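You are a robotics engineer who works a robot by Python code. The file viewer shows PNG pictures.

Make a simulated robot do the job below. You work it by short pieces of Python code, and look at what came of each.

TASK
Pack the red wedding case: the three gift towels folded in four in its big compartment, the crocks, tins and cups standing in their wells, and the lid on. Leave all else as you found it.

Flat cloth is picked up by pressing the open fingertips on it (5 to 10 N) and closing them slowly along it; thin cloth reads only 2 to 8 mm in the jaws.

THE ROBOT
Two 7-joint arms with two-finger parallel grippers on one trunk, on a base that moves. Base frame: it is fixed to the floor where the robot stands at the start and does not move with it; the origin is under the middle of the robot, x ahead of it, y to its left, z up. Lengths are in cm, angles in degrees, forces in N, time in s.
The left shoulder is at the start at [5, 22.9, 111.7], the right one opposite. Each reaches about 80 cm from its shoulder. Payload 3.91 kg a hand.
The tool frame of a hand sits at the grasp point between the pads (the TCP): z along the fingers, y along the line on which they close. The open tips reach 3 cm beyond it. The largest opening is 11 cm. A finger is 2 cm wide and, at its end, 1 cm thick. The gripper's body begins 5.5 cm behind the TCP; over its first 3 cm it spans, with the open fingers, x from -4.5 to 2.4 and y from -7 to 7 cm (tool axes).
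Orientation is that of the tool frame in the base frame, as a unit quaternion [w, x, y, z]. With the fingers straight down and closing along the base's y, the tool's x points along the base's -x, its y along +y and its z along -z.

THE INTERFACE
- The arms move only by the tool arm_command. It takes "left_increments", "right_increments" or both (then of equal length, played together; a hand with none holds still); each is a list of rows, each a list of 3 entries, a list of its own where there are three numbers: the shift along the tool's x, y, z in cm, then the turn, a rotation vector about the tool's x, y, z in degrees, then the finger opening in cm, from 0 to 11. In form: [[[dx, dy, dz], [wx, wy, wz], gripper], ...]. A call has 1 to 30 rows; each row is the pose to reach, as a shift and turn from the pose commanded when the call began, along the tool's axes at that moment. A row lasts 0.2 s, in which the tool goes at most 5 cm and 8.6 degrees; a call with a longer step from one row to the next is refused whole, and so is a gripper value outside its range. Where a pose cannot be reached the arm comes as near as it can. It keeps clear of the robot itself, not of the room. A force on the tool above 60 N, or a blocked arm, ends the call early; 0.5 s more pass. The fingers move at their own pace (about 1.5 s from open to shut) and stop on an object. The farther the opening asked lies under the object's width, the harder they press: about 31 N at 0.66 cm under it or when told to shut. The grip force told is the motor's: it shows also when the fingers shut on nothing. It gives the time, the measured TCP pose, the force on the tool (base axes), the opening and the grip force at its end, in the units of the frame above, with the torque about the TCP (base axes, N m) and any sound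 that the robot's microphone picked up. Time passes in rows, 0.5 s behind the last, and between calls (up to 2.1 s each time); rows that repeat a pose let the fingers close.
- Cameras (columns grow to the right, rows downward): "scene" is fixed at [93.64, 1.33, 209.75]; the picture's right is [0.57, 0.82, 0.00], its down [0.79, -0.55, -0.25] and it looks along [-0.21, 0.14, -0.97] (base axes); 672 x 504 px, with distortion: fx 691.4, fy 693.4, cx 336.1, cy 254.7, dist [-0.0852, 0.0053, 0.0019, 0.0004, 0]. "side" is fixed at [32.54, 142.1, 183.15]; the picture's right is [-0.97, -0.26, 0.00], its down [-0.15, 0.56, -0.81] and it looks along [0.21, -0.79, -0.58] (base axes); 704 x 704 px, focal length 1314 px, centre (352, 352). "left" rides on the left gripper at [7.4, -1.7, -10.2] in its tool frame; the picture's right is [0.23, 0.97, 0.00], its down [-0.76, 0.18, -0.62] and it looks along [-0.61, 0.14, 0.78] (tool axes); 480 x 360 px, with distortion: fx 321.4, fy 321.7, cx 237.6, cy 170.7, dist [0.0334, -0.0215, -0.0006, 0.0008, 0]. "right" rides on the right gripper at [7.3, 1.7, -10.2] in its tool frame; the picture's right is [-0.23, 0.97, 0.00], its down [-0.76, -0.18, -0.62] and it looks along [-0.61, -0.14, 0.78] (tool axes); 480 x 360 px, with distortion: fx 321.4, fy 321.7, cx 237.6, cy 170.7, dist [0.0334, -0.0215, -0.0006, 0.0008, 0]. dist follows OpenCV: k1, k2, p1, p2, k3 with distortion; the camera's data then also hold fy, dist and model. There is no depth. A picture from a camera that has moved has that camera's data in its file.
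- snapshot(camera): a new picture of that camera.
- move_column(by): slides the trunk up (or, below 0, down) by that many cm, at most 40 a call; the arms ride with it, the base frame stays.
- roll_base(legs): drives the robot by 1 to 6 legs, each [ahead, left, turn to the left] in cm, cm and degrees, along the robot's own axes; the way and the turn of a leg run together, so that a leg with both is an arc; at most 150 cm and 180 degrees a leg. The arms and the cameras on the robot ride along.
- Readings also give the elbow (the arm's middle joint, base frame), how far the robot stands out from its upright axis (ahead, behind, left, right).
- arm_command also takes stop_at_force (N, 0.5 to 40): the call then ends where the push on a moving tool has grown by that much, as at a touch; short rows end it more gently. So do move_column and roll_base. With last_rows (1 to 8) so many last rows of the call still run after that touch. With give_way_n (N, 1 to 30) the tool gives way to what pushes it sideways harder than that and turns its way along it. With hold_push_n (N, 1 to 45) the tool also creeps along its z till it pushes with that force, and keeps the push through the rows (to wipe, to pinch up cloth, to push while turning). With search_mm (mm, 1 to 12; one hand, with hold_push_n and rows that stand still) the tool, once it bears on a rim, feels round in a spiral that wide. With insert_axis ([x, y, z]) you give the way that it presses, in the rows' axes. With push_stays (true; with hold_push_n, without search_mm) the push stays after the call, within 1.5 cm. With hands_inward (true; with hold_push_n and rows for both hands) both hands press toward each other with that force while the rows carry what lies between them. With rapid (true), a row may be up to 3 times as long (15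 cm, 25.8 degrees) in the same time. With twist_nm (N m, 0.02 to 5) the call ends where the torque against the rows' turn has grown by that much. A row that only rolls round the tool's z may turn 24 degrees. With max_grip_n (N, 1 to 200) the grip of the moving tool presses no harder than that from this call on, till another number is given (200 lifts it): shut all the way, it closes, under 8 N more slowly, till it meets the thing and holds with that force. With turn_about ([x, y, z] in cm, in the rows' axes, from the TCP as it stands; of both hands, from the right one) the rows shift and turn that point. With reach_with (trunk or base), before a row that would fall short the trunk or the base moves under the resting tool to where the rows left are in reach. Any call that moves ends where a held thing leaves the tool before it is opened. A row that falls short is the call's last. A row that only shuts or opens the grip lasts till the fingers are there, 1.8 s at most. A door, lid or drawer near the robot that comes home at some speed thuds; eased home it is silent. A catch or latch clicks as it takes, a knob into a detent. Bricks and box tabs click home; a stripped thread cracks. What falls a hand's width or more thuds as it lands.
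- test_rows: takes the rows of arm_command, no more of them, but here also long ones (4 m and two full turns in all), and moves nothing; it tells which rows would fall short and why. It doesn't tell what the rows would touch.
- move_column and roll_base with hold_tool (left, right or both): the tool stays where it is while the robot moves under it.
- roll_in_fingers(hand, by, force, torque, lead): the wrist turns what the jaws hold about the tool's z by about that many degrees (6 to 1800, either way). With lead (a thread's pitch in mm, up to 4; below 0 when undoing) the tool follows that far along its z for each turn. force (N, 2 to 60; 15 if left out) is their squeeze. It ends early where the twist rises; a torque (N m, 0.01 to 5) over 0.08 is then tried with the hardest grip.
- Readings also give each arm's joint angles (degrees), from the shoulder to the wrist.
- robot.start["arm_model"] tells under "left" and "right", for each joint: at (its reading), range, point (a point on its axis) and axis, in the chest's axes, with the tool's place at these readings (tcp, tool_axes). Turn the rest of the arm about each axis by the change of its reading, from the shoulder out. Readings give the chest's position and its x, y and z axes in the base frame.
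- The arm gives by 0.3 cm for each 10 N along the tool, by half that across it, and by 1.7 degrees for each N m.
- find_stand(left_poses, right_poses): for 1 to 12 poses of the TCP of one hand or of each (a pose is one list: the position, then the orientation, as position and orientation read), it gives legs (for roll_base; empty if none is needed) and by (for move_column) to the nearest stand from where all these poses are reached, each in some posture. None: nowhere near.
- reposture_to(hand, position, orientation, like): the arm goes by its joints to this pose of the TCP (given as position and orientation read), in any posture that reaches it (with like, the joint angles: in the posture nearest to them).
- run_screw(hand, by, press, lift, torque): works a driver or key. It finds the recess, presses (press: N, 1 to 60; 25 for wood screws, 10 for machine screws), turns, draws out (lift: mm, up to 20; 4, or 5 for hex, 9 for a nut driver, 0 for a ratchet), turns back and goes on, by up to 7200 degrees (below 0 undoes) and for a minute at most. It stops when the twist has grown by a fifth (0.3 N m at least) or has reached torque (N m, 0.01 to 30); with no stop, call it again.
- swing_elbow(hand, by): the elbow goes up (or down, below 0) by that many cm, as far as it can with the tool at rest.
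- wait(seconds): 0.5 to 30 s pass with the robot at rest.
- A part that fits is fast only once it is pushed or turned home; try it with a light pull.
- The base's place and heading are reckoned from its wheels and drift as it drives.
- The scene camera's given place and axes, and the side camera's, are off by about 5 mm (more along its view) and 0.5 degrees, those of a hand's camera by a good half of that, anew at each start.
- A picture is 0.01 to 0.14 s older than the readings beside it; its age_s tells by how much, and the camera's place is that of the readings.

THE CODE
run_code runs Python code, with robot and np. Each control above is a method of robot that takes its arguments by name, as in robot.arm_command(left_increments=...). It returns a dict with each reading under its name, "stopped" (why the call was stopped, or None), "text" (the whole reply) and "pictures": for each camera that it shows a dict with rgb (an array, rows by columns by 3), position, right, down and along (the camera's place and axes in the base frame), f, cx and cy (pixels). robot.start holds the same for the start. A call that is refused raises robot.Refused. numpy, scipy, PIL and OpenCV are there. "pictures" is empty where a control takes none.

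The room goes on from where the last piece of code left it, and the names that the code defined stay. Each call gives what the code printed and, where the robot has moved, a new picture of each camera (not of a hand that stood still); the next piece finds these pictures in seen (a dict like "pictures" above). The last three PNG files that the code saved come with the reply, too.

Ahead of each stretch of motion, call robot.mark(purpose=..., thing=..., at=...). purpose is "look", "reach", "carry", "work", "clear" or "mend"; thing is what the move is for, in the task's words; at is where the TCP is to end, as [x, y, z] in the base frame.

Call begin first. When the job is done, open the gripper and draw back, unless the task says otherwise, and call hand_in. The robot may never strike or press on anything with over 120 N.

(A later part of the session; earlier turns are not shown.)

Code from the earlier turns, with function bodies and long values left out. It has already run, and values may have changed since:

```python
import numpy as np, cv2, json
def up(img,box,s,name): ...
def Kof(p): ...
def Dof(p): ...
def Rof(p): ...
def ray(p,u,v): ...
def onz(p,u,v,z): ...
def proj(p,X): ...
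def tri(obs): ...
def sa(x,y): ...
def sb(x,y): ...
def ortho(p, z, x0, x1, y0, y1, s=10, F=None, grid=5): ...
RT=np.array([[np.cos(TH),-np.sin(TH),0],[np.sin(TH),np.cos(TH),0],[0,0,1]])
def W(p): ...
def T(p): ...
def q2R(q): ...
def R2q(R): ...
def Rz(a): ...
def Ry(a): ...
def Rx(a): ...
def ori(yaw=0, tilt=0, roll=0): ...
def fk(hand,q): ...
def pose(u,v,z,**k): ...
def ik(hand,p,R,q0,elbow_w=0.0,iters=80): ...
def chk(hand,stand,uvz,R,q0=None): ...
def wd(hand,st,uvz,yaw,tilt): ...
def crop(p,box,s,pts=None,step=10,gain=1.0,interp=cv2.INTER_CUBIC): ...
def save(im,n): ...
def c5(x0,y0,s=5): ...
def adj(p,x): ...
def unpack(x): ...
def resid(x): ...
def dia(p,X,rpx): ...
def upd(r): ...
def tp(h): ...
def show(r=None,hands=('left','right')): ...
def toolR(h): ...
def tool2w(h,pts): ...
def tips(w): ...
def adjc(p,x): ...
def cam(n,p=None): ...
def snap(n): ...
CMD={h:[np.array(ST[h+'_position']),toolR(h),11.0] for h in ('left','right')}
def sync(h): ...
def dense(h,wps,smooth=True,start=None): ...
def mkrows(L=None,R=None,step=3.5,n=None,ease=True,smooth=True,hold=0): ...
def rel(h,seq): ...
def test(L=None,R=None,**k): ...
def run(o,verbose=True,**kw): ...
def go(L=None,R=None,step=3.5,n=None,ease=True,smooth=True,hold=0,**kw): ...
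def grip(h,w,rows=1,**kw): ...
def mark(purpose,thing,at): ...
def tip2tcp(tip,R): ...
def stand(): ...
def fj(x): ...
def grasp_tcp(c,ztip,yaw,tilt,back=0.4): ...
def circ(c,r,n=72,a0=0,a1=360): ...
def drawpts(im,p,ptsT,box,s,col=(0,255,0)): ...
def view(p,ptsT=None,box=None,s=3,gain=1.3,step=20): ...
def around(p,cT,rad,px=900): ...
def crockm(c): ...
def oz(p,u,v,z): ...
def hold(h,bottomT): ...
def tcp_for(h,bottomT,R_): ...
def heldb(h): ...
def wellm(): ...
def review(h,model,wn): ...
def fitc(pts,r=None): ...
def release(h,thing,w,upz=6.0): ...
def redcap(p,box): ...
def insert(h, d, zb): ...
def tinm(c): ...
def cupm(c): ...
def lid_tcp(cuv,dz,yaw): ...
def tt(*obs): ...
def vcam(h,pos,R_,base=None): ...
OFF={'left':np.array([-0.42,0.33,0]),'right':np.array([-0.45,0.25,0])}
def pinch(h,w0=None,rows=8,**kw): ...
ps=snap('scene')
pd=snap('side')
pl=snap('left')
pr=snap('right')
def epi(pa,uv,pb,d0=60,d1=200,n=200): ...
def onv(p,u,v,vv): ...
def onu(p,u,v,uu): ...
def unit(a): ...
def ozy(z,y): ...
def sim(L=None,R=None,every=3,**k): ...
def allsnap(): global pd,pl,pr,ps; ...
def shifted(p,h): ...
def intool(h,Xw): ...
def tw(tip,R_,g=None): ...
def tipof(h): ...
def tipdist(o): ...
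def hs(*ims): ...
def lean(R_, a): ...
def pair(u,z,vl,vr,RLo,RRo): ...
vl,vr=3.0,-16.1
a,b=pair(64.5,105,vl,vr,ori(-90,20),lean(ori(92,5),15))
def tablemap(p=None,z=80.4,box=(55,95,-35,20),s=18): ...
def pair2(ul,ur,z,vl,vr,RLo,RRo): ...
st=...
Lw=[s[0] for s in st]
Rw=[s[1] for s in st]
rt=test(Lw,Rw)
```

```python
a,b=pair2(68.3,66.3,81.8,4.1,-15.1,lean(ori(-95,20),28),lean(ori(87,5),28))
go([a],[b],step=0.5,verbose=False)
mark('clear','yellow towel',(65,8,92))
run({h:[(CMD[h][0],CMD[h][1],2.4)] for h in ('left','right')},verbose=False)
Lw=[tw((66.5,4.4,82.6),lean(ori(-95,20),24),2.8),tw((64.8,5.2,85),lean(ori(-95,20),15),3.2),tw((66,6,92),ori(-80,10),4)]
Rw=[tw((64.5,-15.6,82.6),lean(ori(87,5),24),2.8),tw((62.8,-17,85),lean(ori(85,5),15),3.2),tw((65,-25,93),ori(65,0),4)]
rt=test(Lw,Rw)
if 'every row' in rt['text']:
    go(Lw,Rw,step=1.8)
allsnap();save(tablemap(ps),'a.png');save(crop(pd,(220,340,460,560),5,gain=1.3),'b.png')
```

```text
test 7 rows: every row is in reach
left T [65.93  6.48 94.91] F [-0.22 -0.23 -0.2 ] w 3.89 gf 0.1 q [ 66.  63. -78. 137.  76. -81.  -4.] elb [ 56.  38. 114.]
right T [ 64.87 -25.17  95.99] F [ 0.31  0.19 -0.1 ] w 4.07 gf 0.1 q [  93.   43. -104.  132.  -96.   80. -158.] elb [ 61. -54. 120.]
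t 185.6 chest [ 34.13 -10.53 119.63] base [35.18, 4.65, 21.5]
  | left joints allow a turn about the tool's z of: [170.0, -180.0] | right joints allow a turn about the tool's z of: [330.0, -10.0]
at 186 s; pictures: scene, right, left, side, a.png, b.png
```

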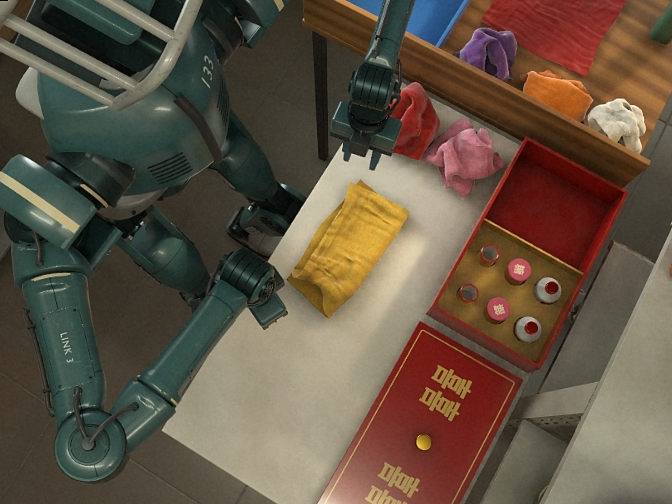

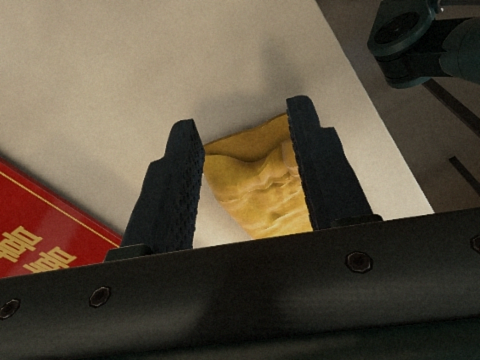

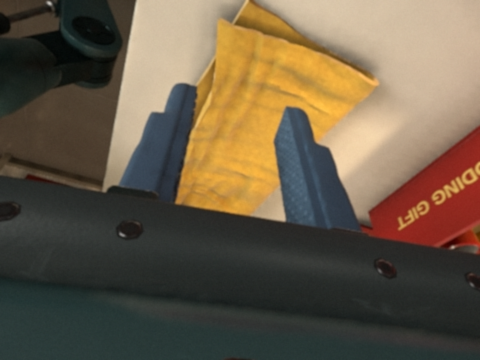

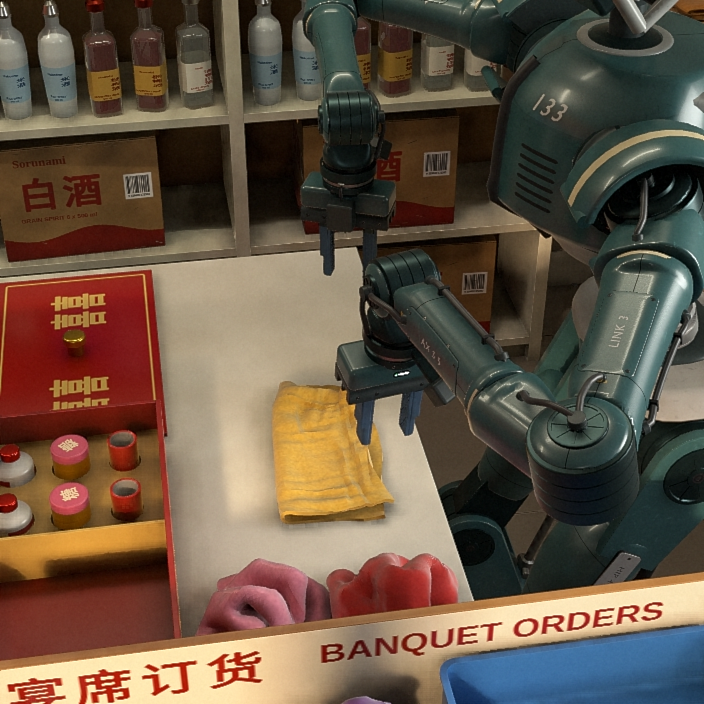

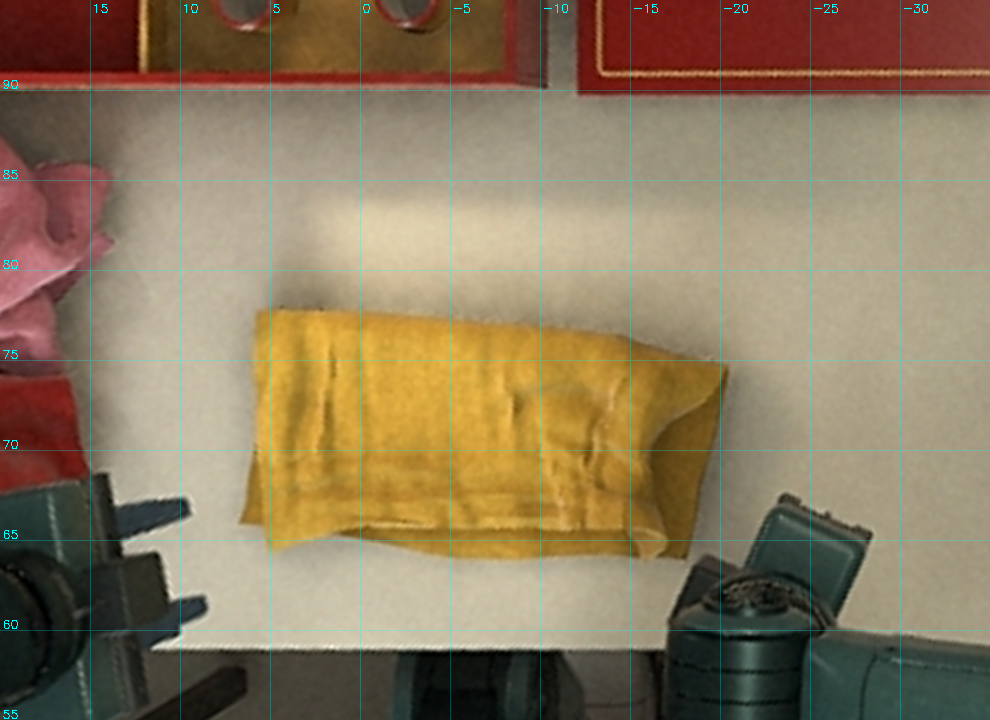

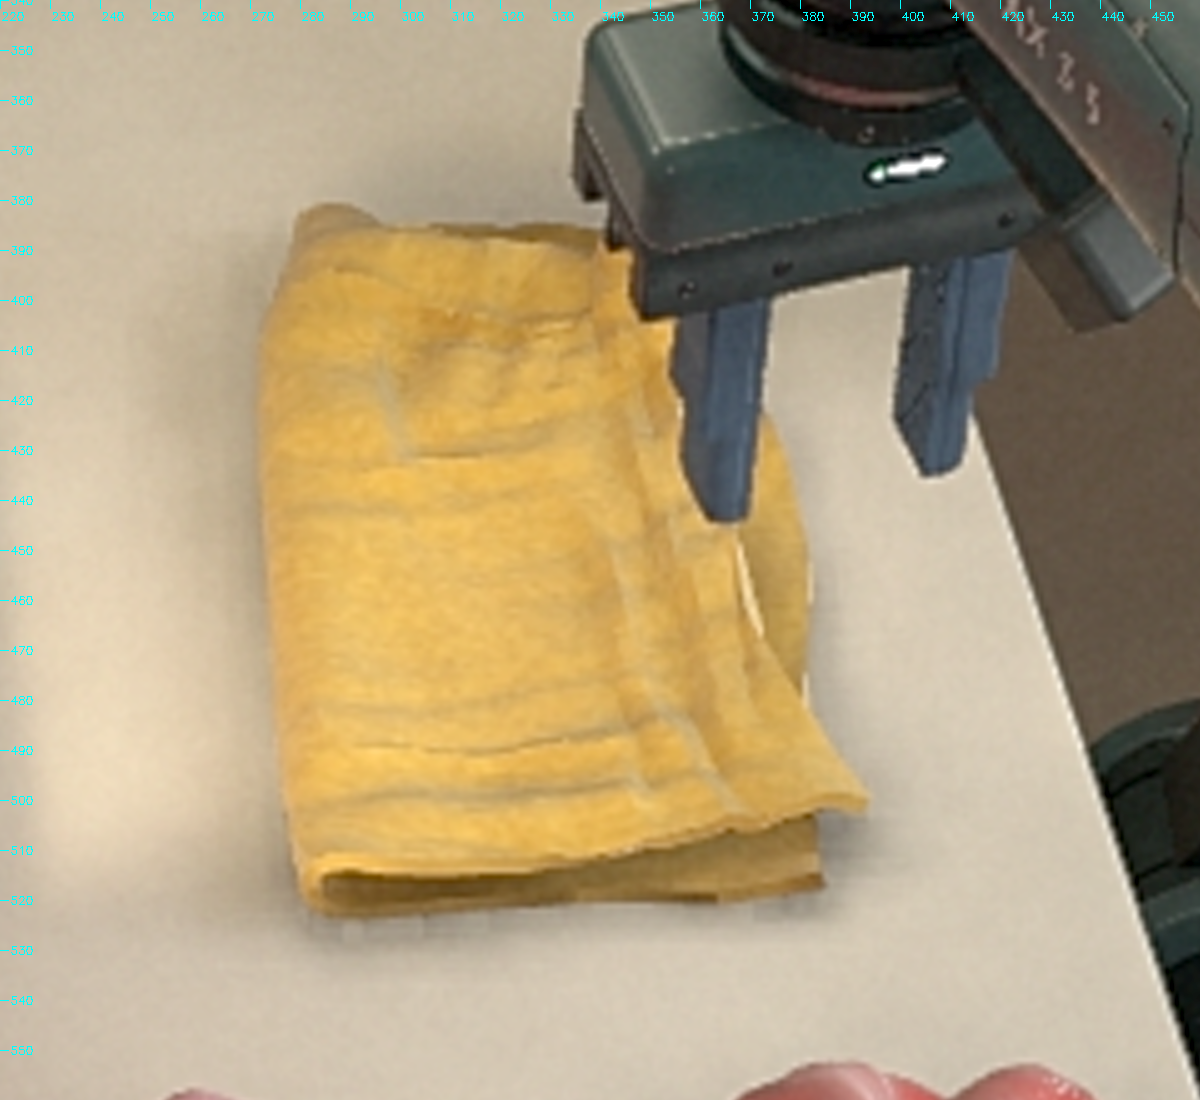

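```python
save(hs(crop(pr,(170,90,330,245),6,gain=1.3),crop(ps,(280,235,370,325),10,gain=1.2)),'a.png')
save(crop(pl,(150,0,400,230),4.5,gain=1.2),'b.png')
```

```text
at 186 s; pictures: a.png, b.png
```

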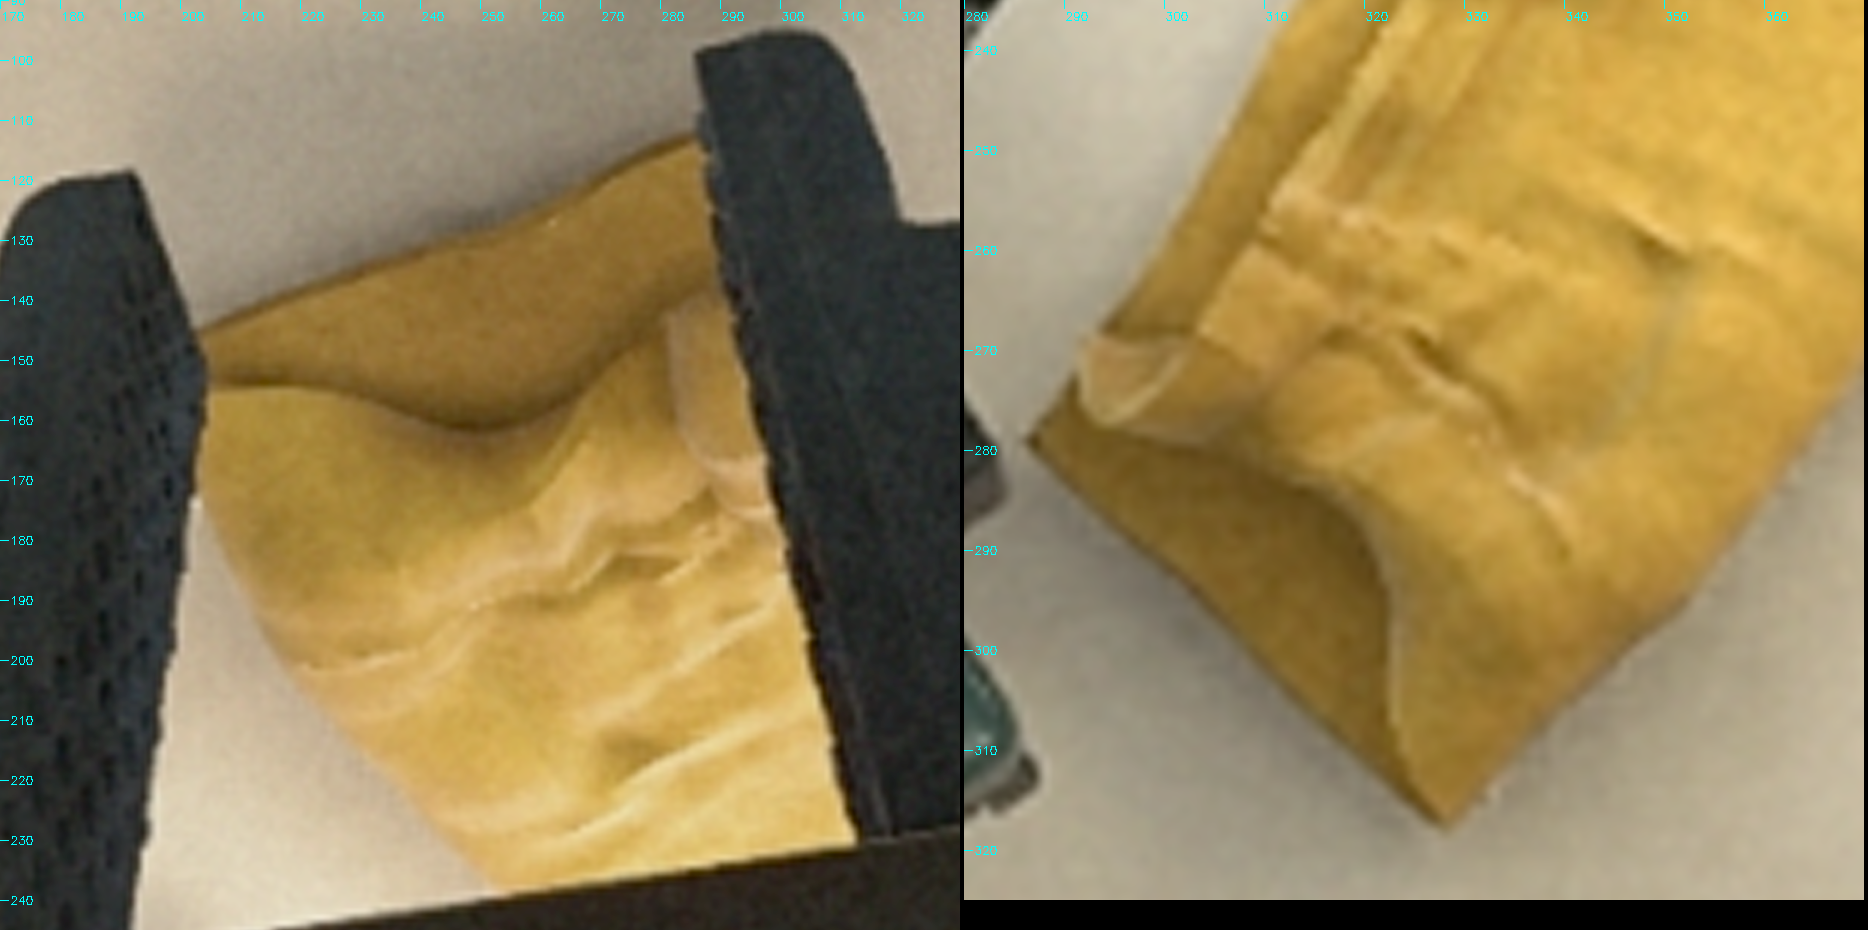

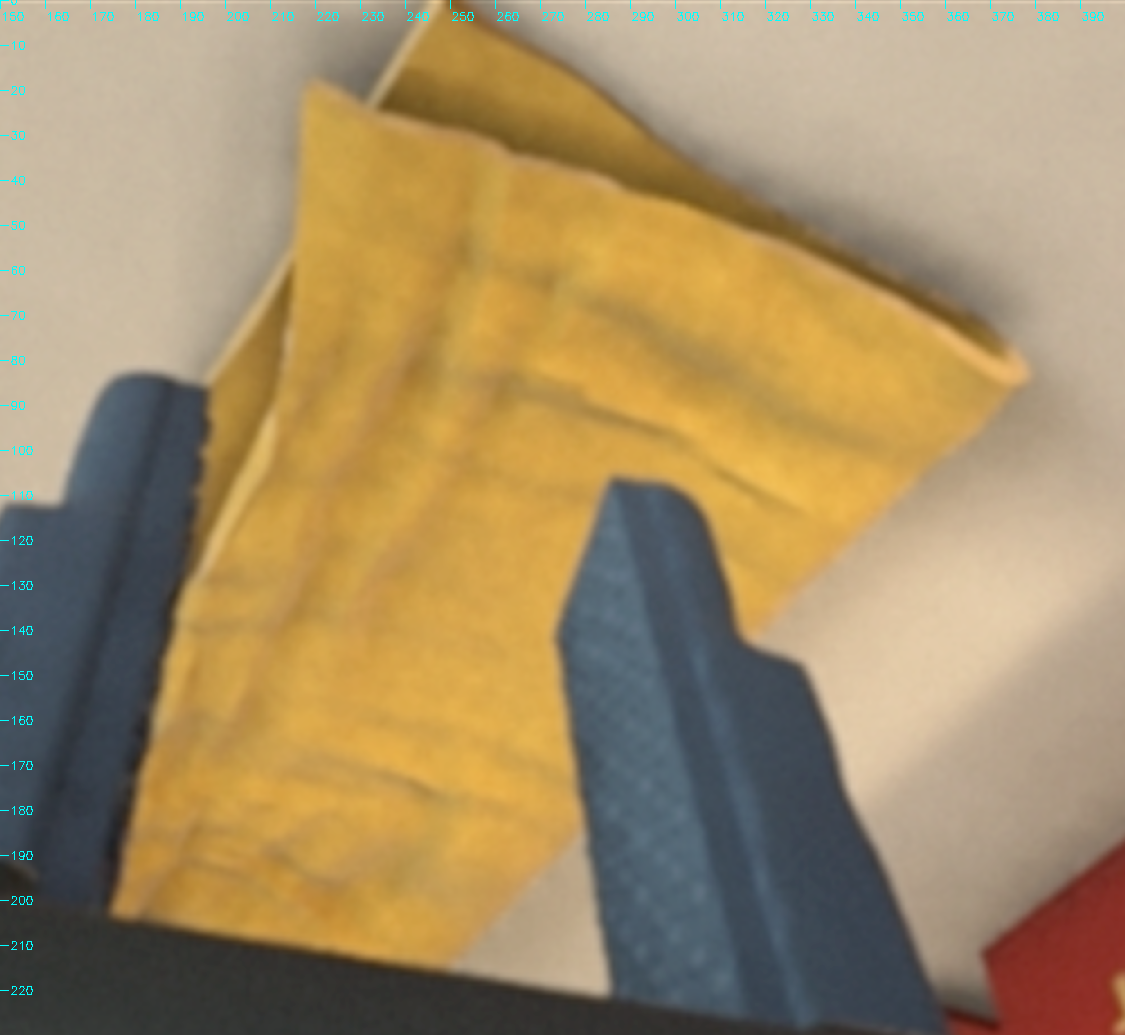

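```python
prw=shifted(pr,'right');plw=shifted(pl,'left')
for n,a,b in [('outline mid',(318,284),(250,162)),('outline near fold',(323,303),(215,154.5)),('mouth outer',(295,277),(288,140)),('ridge',(325,270),(262,185)),('crease end',(340,289),(222,202)),('curl top',(303,269),(292,168))]:
    print(n,tt((ps,*a),(prw,*b)))
print([onv(pd,x,y,-15).round(1) for x,y in [(300,387),(320,389),(338,392),(342,388)]])
print('B top',tt((ps,348,186),(pd,393,500),(plw,218,17)),'A',tt((ps,361,180),(pd,385,517),(plw,247,0)),'foldL',tt((ps,409,213),(pd,279,515),(plw,379,84)))
```

```text
outline mid (array([ 70.37, -16.67,  82.9 ]), [0.58, 0.58])
outline near fold (array([ 72.78, -19.06,  82.28]), [0.38, 0.38])
mouth outer (array([ 66.11, -17.74,  84.43]), [0.34, 0.34])
ridge (array([ 70.51, -14.1 ,  83.74]), [0.92, 0.92])
crease end (array([ 74.49, -15.67,  84.63]), [0.51, 0.51])
curl top (array([ 66.89, -15.98,  85.67]), [0.46, 0.46])
[array([ 72.7, -15. ,  83.9]), array([ 70.2, -15. ,  83.2]), array([ 67.9, -15. ,  82.5]), array([ 67.4, -15. ,  83. ])]
B top (array([64.75,  4.29, 80.59]), [0.17, 0.21, 0.33]) A (array([66.21,  6.53, 80.53]), [0.06, 0.25, 0.21]) foldL (array([78.02,  5.23, 81.49]), [0.21, 0.08, 0.2])
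at 186 s; pictures: none, as the robot has not moved
```

```python
Rw=[((67,-26,87.5),ori(68,48),4.0)]
sim(R=Rw,step=2.5);rt=test(R=Rw)
if 'every row' in rt['text']:
    mark('reach','yellow towel: curled right edge',(68,-18,84))
    go(R=Rw,step=2.5)
    allsnap();save(crop(pr,(100,20,400,230),5,gain=1.4),'a.png')
```

```text
r 2 [ 65. -25.  94.] q [ 109.   44. -127.  135. -102.   53. -157.] el [ 60. -55. 126.] wr [ 64. -29. 113.] 0.1 0.7
r 5 [ 66. -26.  91.] q [ 103.   53. -132.  135. -119.   37. -158.] el [ 56. -59. 123.] wr [ 62. -33. 108.] 0.2 1.1
r 8 [ 67. -26.  89.] q [  94.   61. -135.  131. -137.   18. -157.] el [ 53. -61. 119.] wr [ 62. -37. 103.] 0.3 1.3
r 10 [ 67. -26.  88.] q [  88.   63. -134.  127. -145.    9. -155.] el [ 52. -61. 118.] wr [ 61. -39. 100.] 0.2 0.9
test 8 rows: every row is in reach
right T [ 66.86 -26.21  87.44] F [-1.33 -0.27 -2.2 ] w 4.07 gf 0.1 q [  88.   64. -132.  126. -127.    9. -173.] elb [ 51. -62. 118.]
t 188.3 chest [ 34.13 -10.53 119.68] base [35.18, 4.64, 21.5]
  | right joints allow a turn about the tool's z of: [360.0, -30.0]
at 188 s; pictures: scene, right, side, a.png
```

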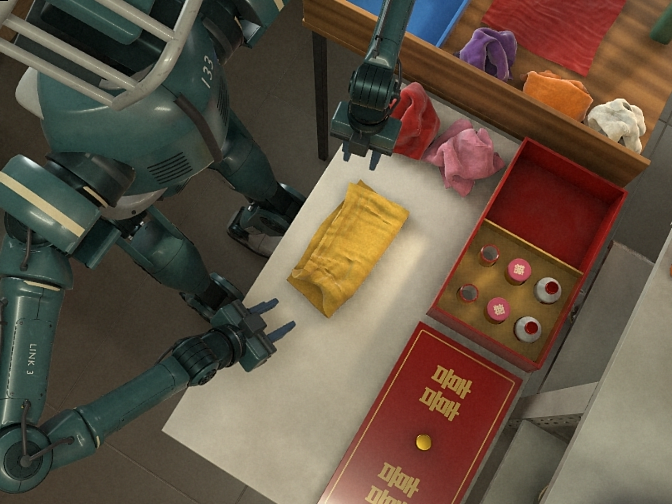

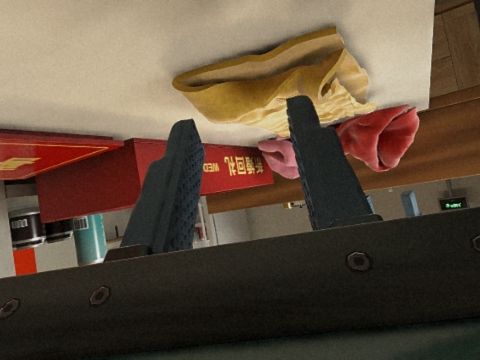

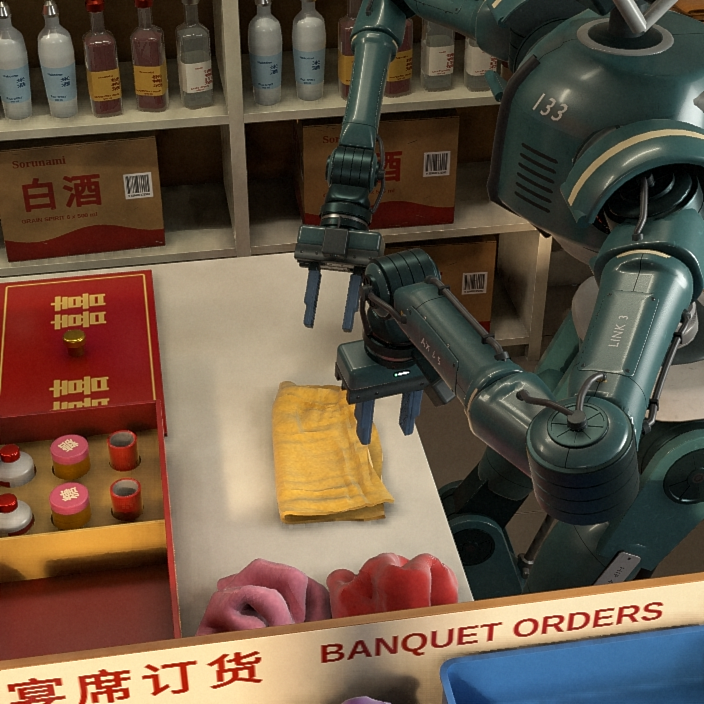

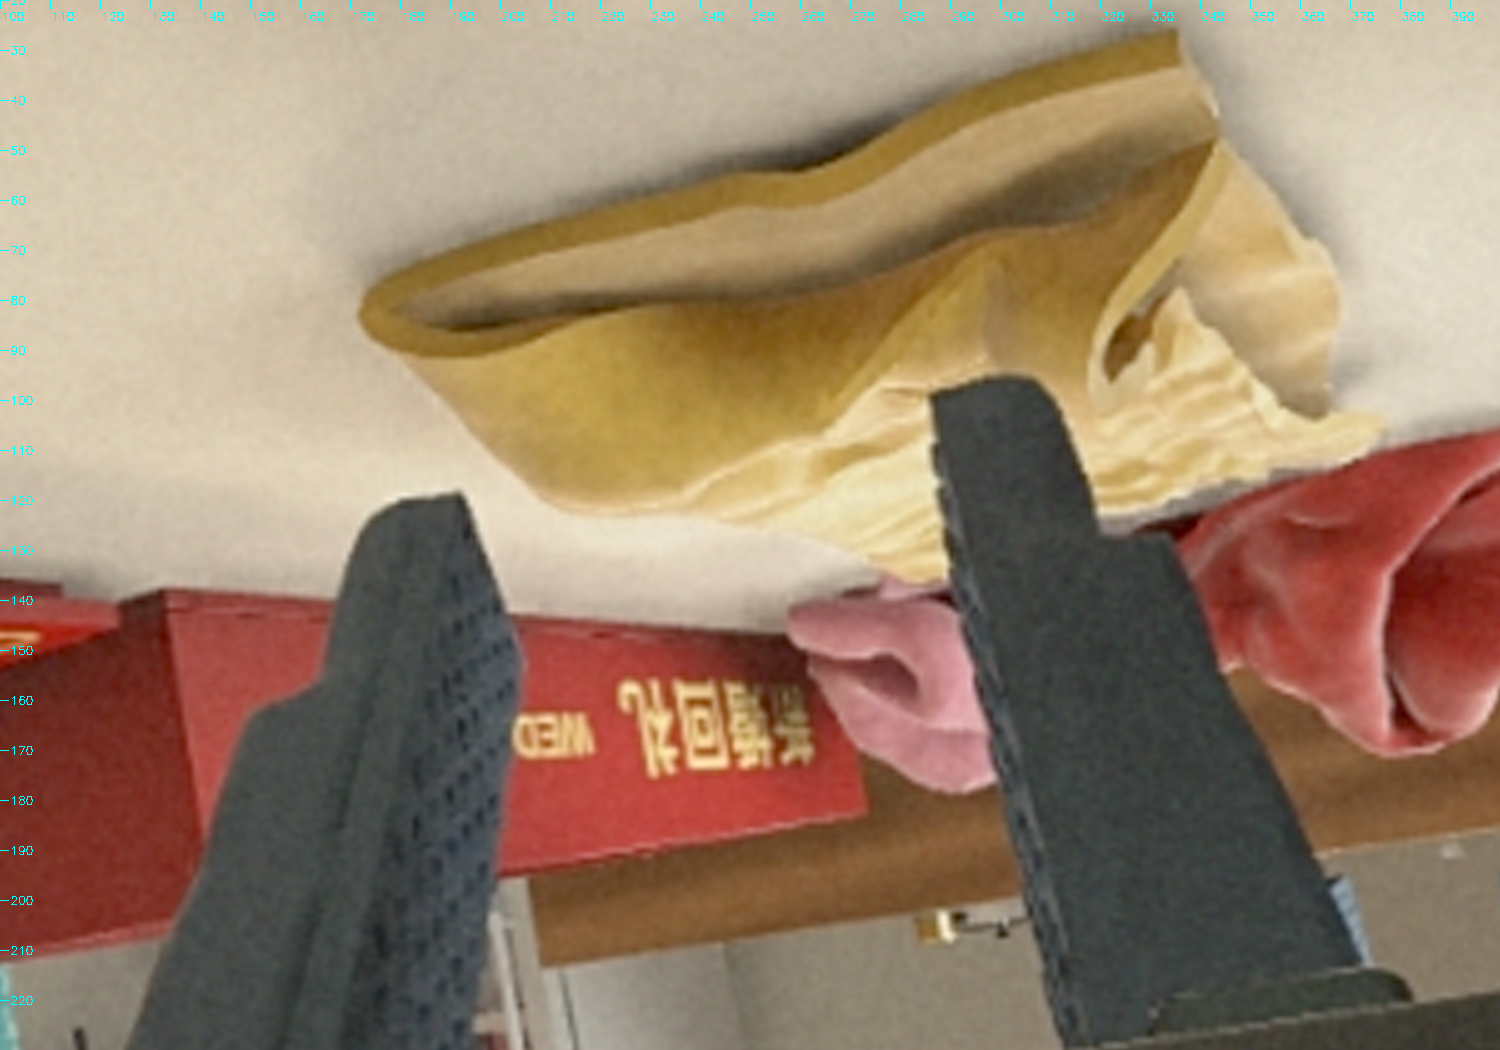

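```python
prw=shifted(pr,'right')
save(hs(crop(ps,(280,250,330,300),16,gain=1.2,step=5),crop(pr,(280,20,380,120),9,gain=1.4,step=5)),'a.png')
for n,a,b in [('D',(292,268.5),(343.5,48)),('C',(286.5,279),(335.5,30)),('edge mid',(295,277),(326,75)),('apex',(301,272),(319,95)),('down',(303,269),(336,79)),('foldR',(328,318),(173,82))]:
    print(n,tt((ps,*a),(prw,*b)))
print('wall foot',[oz(prw,x,y,80.7).round(1) for x,y in [(343.5,48),(316,63),(296,67),(270,76),(230,81),(212,85)]])
```

```text
D (array([ 64.16, -15.83,  80.58]), [0.28, 0.28])
C (array([ 64.16, -18.04,  80.2 ]), [0.19, 0.19])
edge mid (array([ 65.52, -17.16,  82.23]), [0.02, 0.02])
apex (array([ 66.29, -15.95,  83.04]), [0.2, 0.2])
down (array([ 65.69, -14.94,  81.94]), [0.27, 0.27])
foldR (array([ 74.74, -20.48,  80.32]), [0.1, 0.1])
wall foot [array([ 64.4, -16.4,  80.7]), array([ 66.4, -15.6,  80.7]), array([ 67.6, -16.2,  80.7]), array([ 69.5, -16.3,  80.7]), array([ 71.8, -18.1,  80.7]), array([ 73. , -18.6,  80.7])]
at 188 s; pictures: a.png
```

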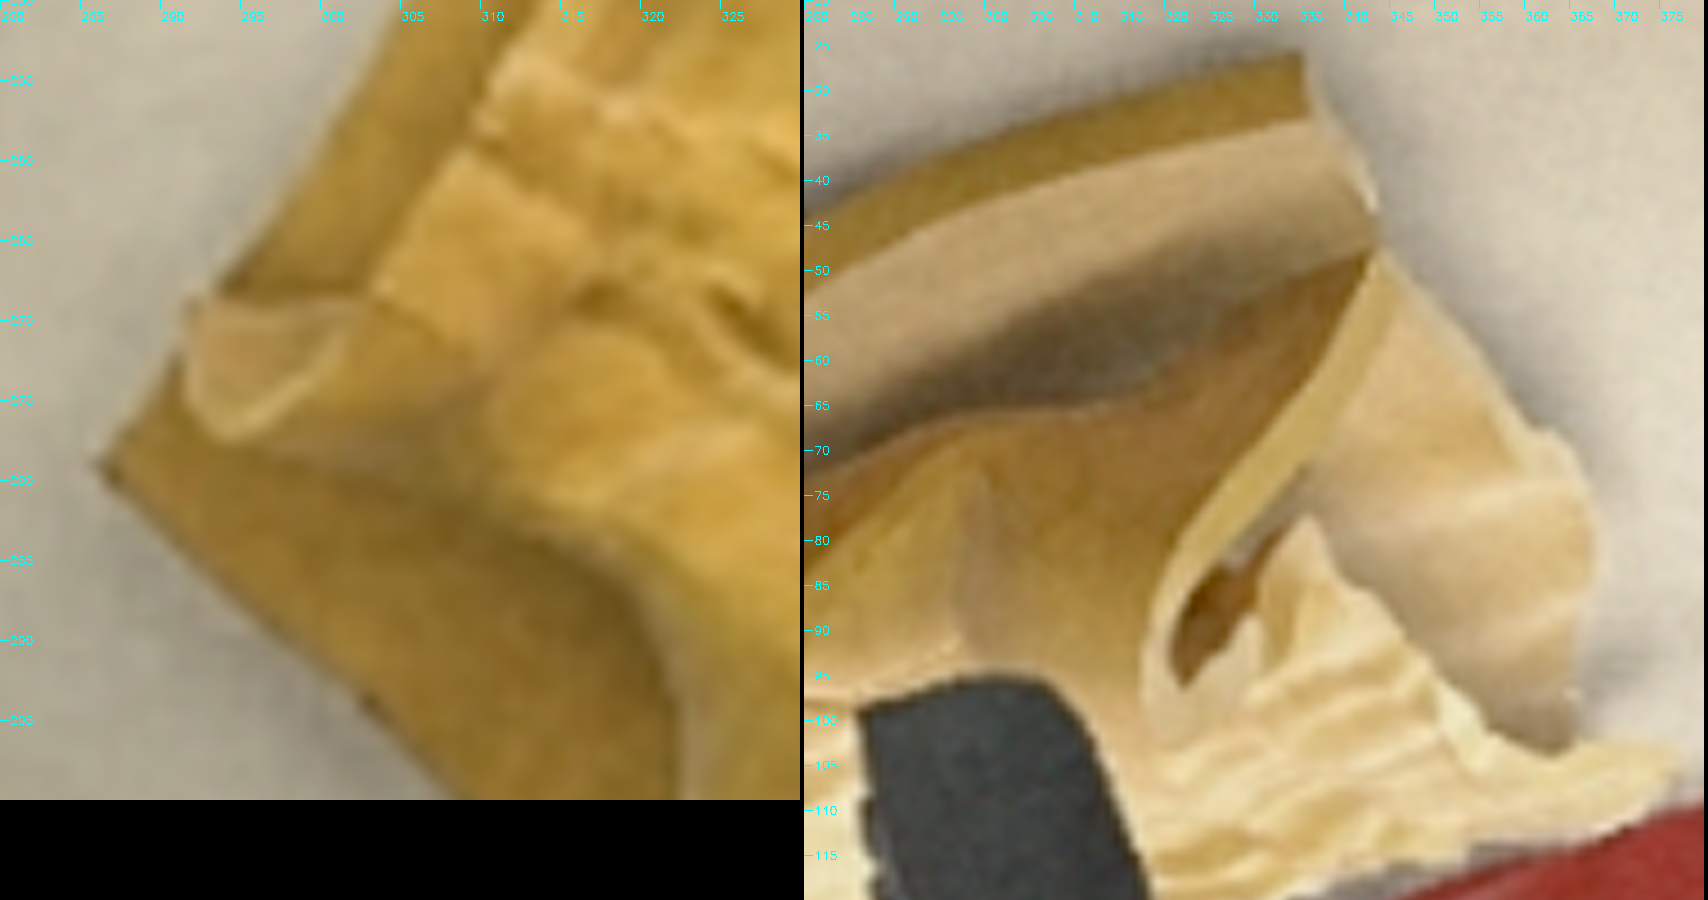

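```python
def side_lean(R_,a):  # fingers lean to the right (-v) by a degrees
    return RT@Rx(-a)@RT.T@R_
print(T(side_lean(ori(0,0),20)[:,2]))
Rl=side_lean(ori(-8,5),5)
tipP=np.array([68.3,-15.5,81.35])+OFF['left']
Lw=[tw((67,-3,91),ori(-45,8),4.4),tw(tipP+[0,1,4.5],Rl,4.6),tw(tipP,Rl,4.6)]
Rw=[((66.5,-31,88),ori(66,48),4.0),((66,-34,88.5),ori(64,48),4.0),((66,-34.1,88.5),ori(64,48),4.0)]
rt=test(Lw,Rw)
if 'every row' in rt['text']:
    mark('mend','yellow towel: rolled edge',Lw[-1][0])
    go(Lw,Rw,step=2.5)
    allsnap();save(hs(crop(pr,(150,20,370,180),4.3,gain=1.4)[::-1,::-1],crop(pl,(120,20,360,220),4,gain=1.4)),'a.png')
```

```text
[ 0.   -0.34 -0.94]
test 13 rows: right hand would fall short: row 4, 5, 6, 7, 8, 9, 10, 11, 12, 13 (row 4: joint 3, 7 at its end (1 is at the shoulder); short by 0.7 cm and 0.0 degrees; another posture of the arm reaches the last pose; with reach_with the robot looks for a place from which the rows are in reach)
at 188 s; pictures: scene, side
```

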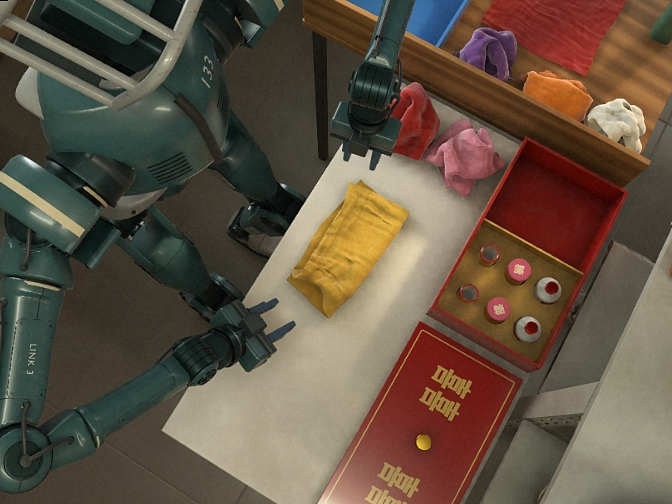

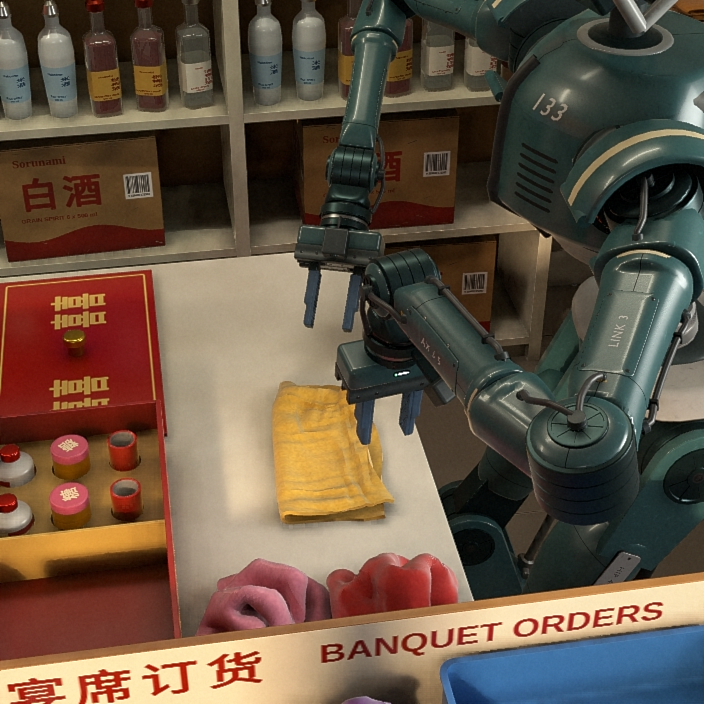

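```python
allsnap()
save(ps['rgb'],'a.png'); save(pd['rgb'],'b.png')
```

```text
at 188 s; pictures: a.png, b.png
```

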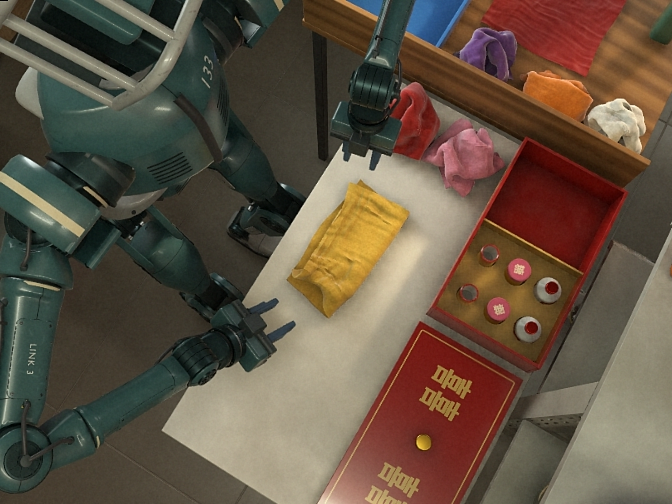

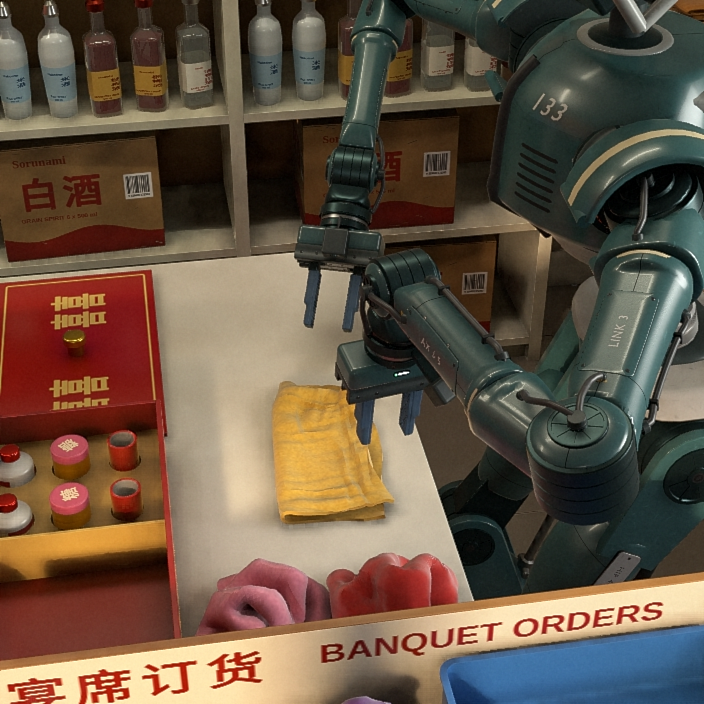

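```python
im1=tablemap(ps,80.8,(56,90,-28,14),22)
save(im1,'a.png')
save(hs(view(pr,None,(0,0,480,360),2,1.3,20),view(pl,None,(0,0,480,360),2,1.3,20)),'b.png')
save(crop(pd,(240,340,440,540),4.5,gain=1.2,step=20),'c.png')
show()
```

```text
left T [65.93  6.46 94.94] F [-0.04 -0.09 -0.1 ] w 3.89 gf 0.1 q [ 66.  63. -78. 137.  76. -81.  -4.] elb [ 56.  38. 114.]
right T [ 66.86 -26.21  87.44] F [-1.33 -0.27 -2.2 ] w 4.07 gf 0.1 q [  88.   64. -132.  126. -127.    9. -173.] elb [ 51. -62. 118.]
t 188.3 chest [ 34.13 -10.53 119.68] base [35.18, 4.64, 21.5]
at 188 s; pictures: a.png, b.png, c.png
```

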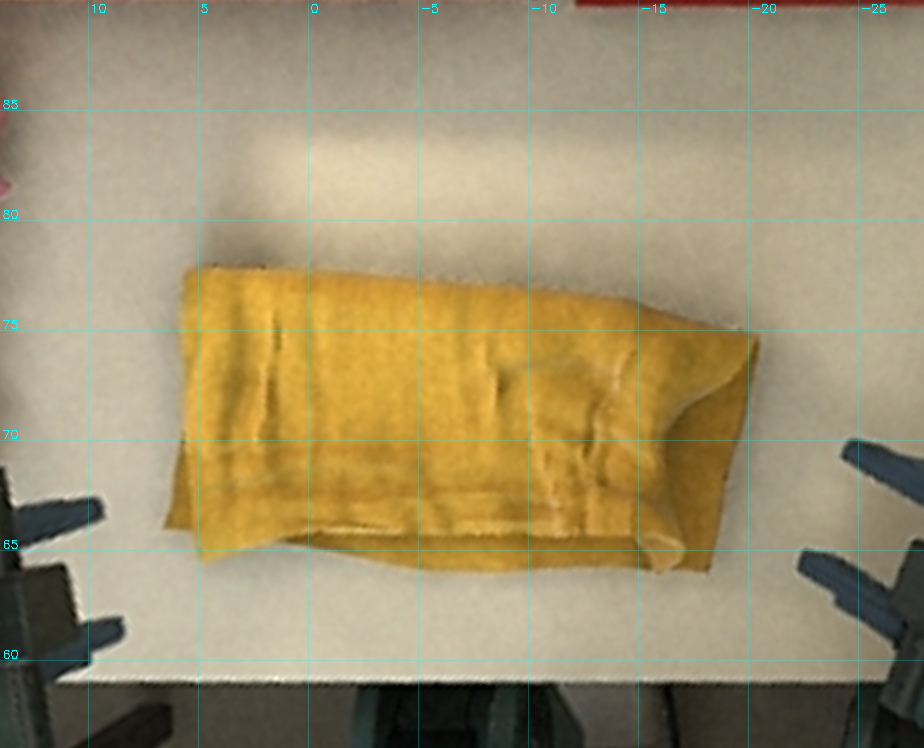

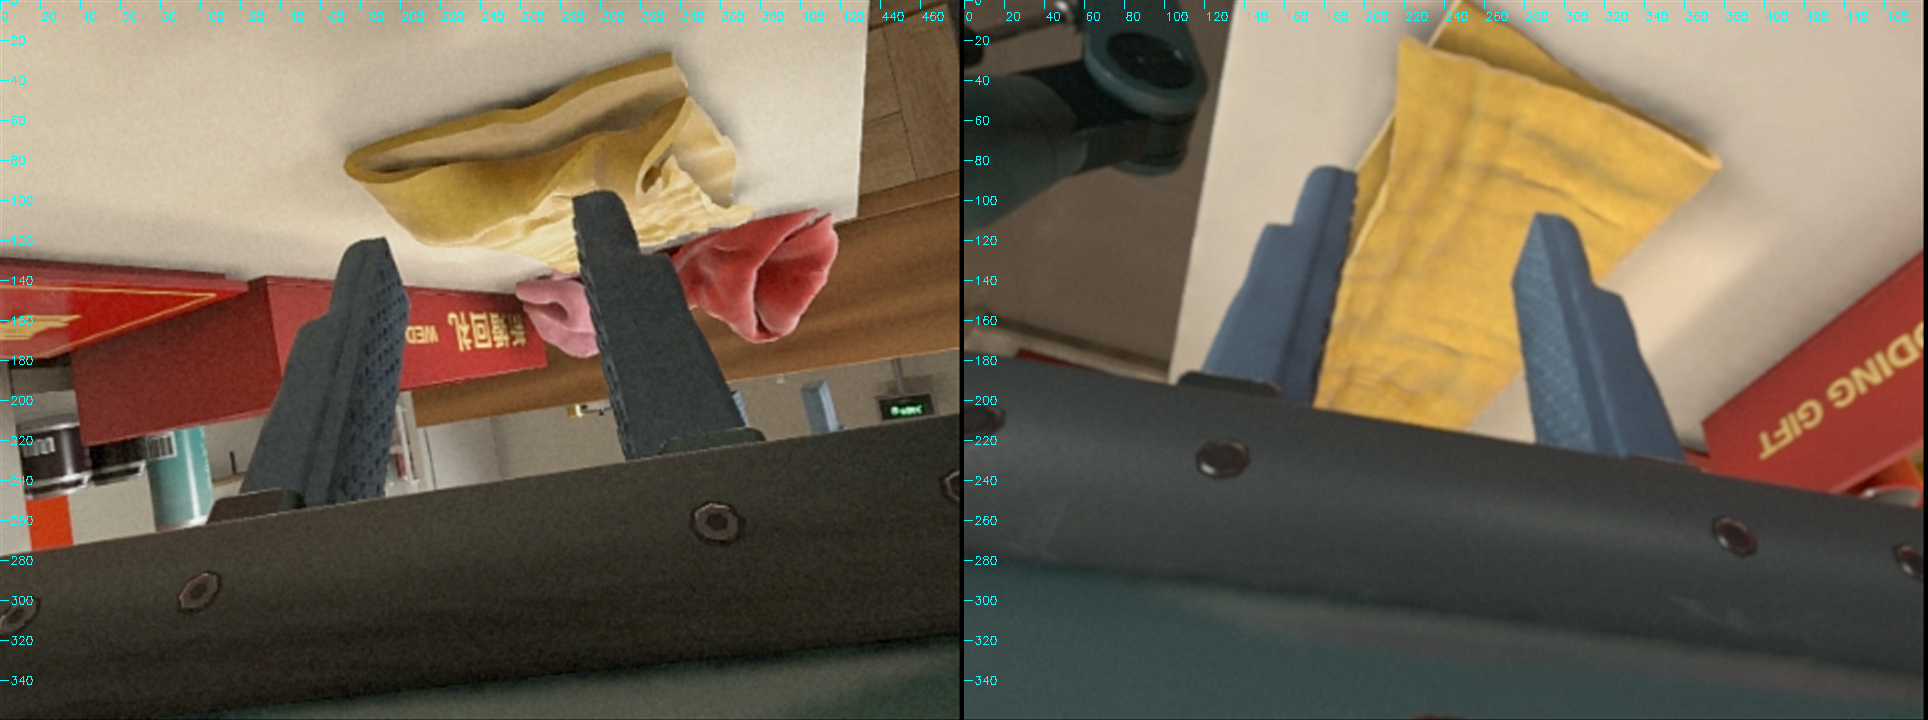

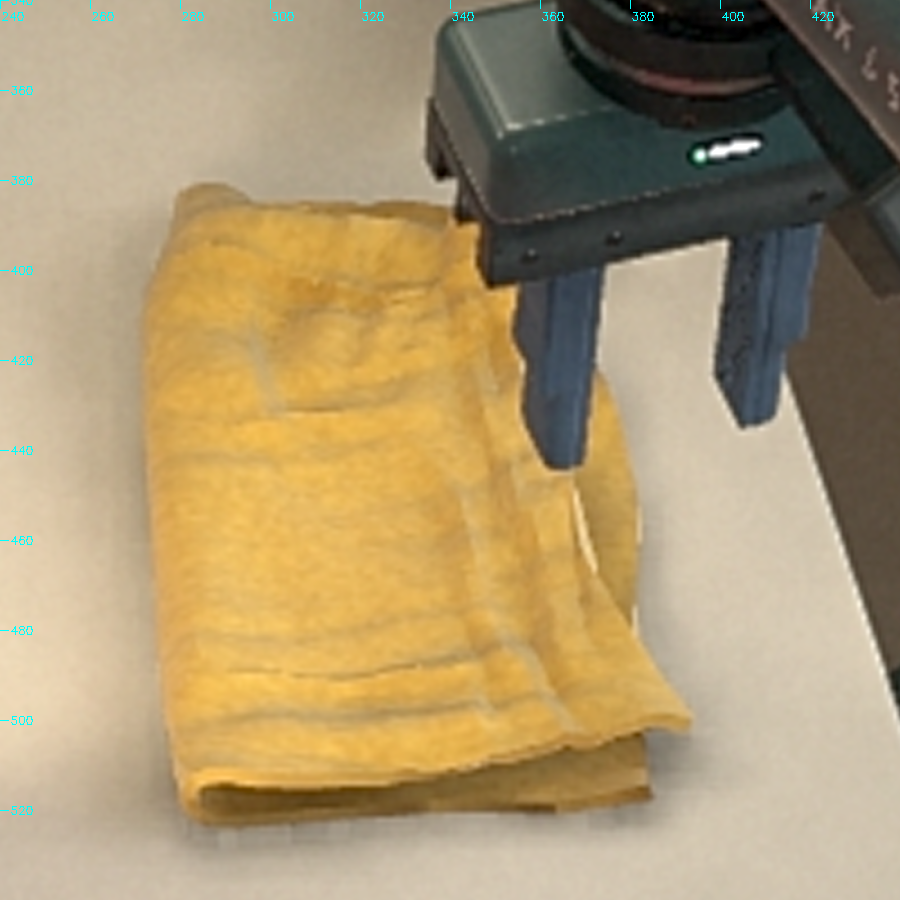

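```python
im=crop(pr,(160,10,400,150),6,gain=1.2,step=0)
save(np.ascontiguousarray(im[::-1,::-1]),'a.png')
save(crop(ps,(275,245,375,330),9,gain=1.2,step=10),'b.png')
```

```text
at 188 s; pictures: a.png, b.png
```

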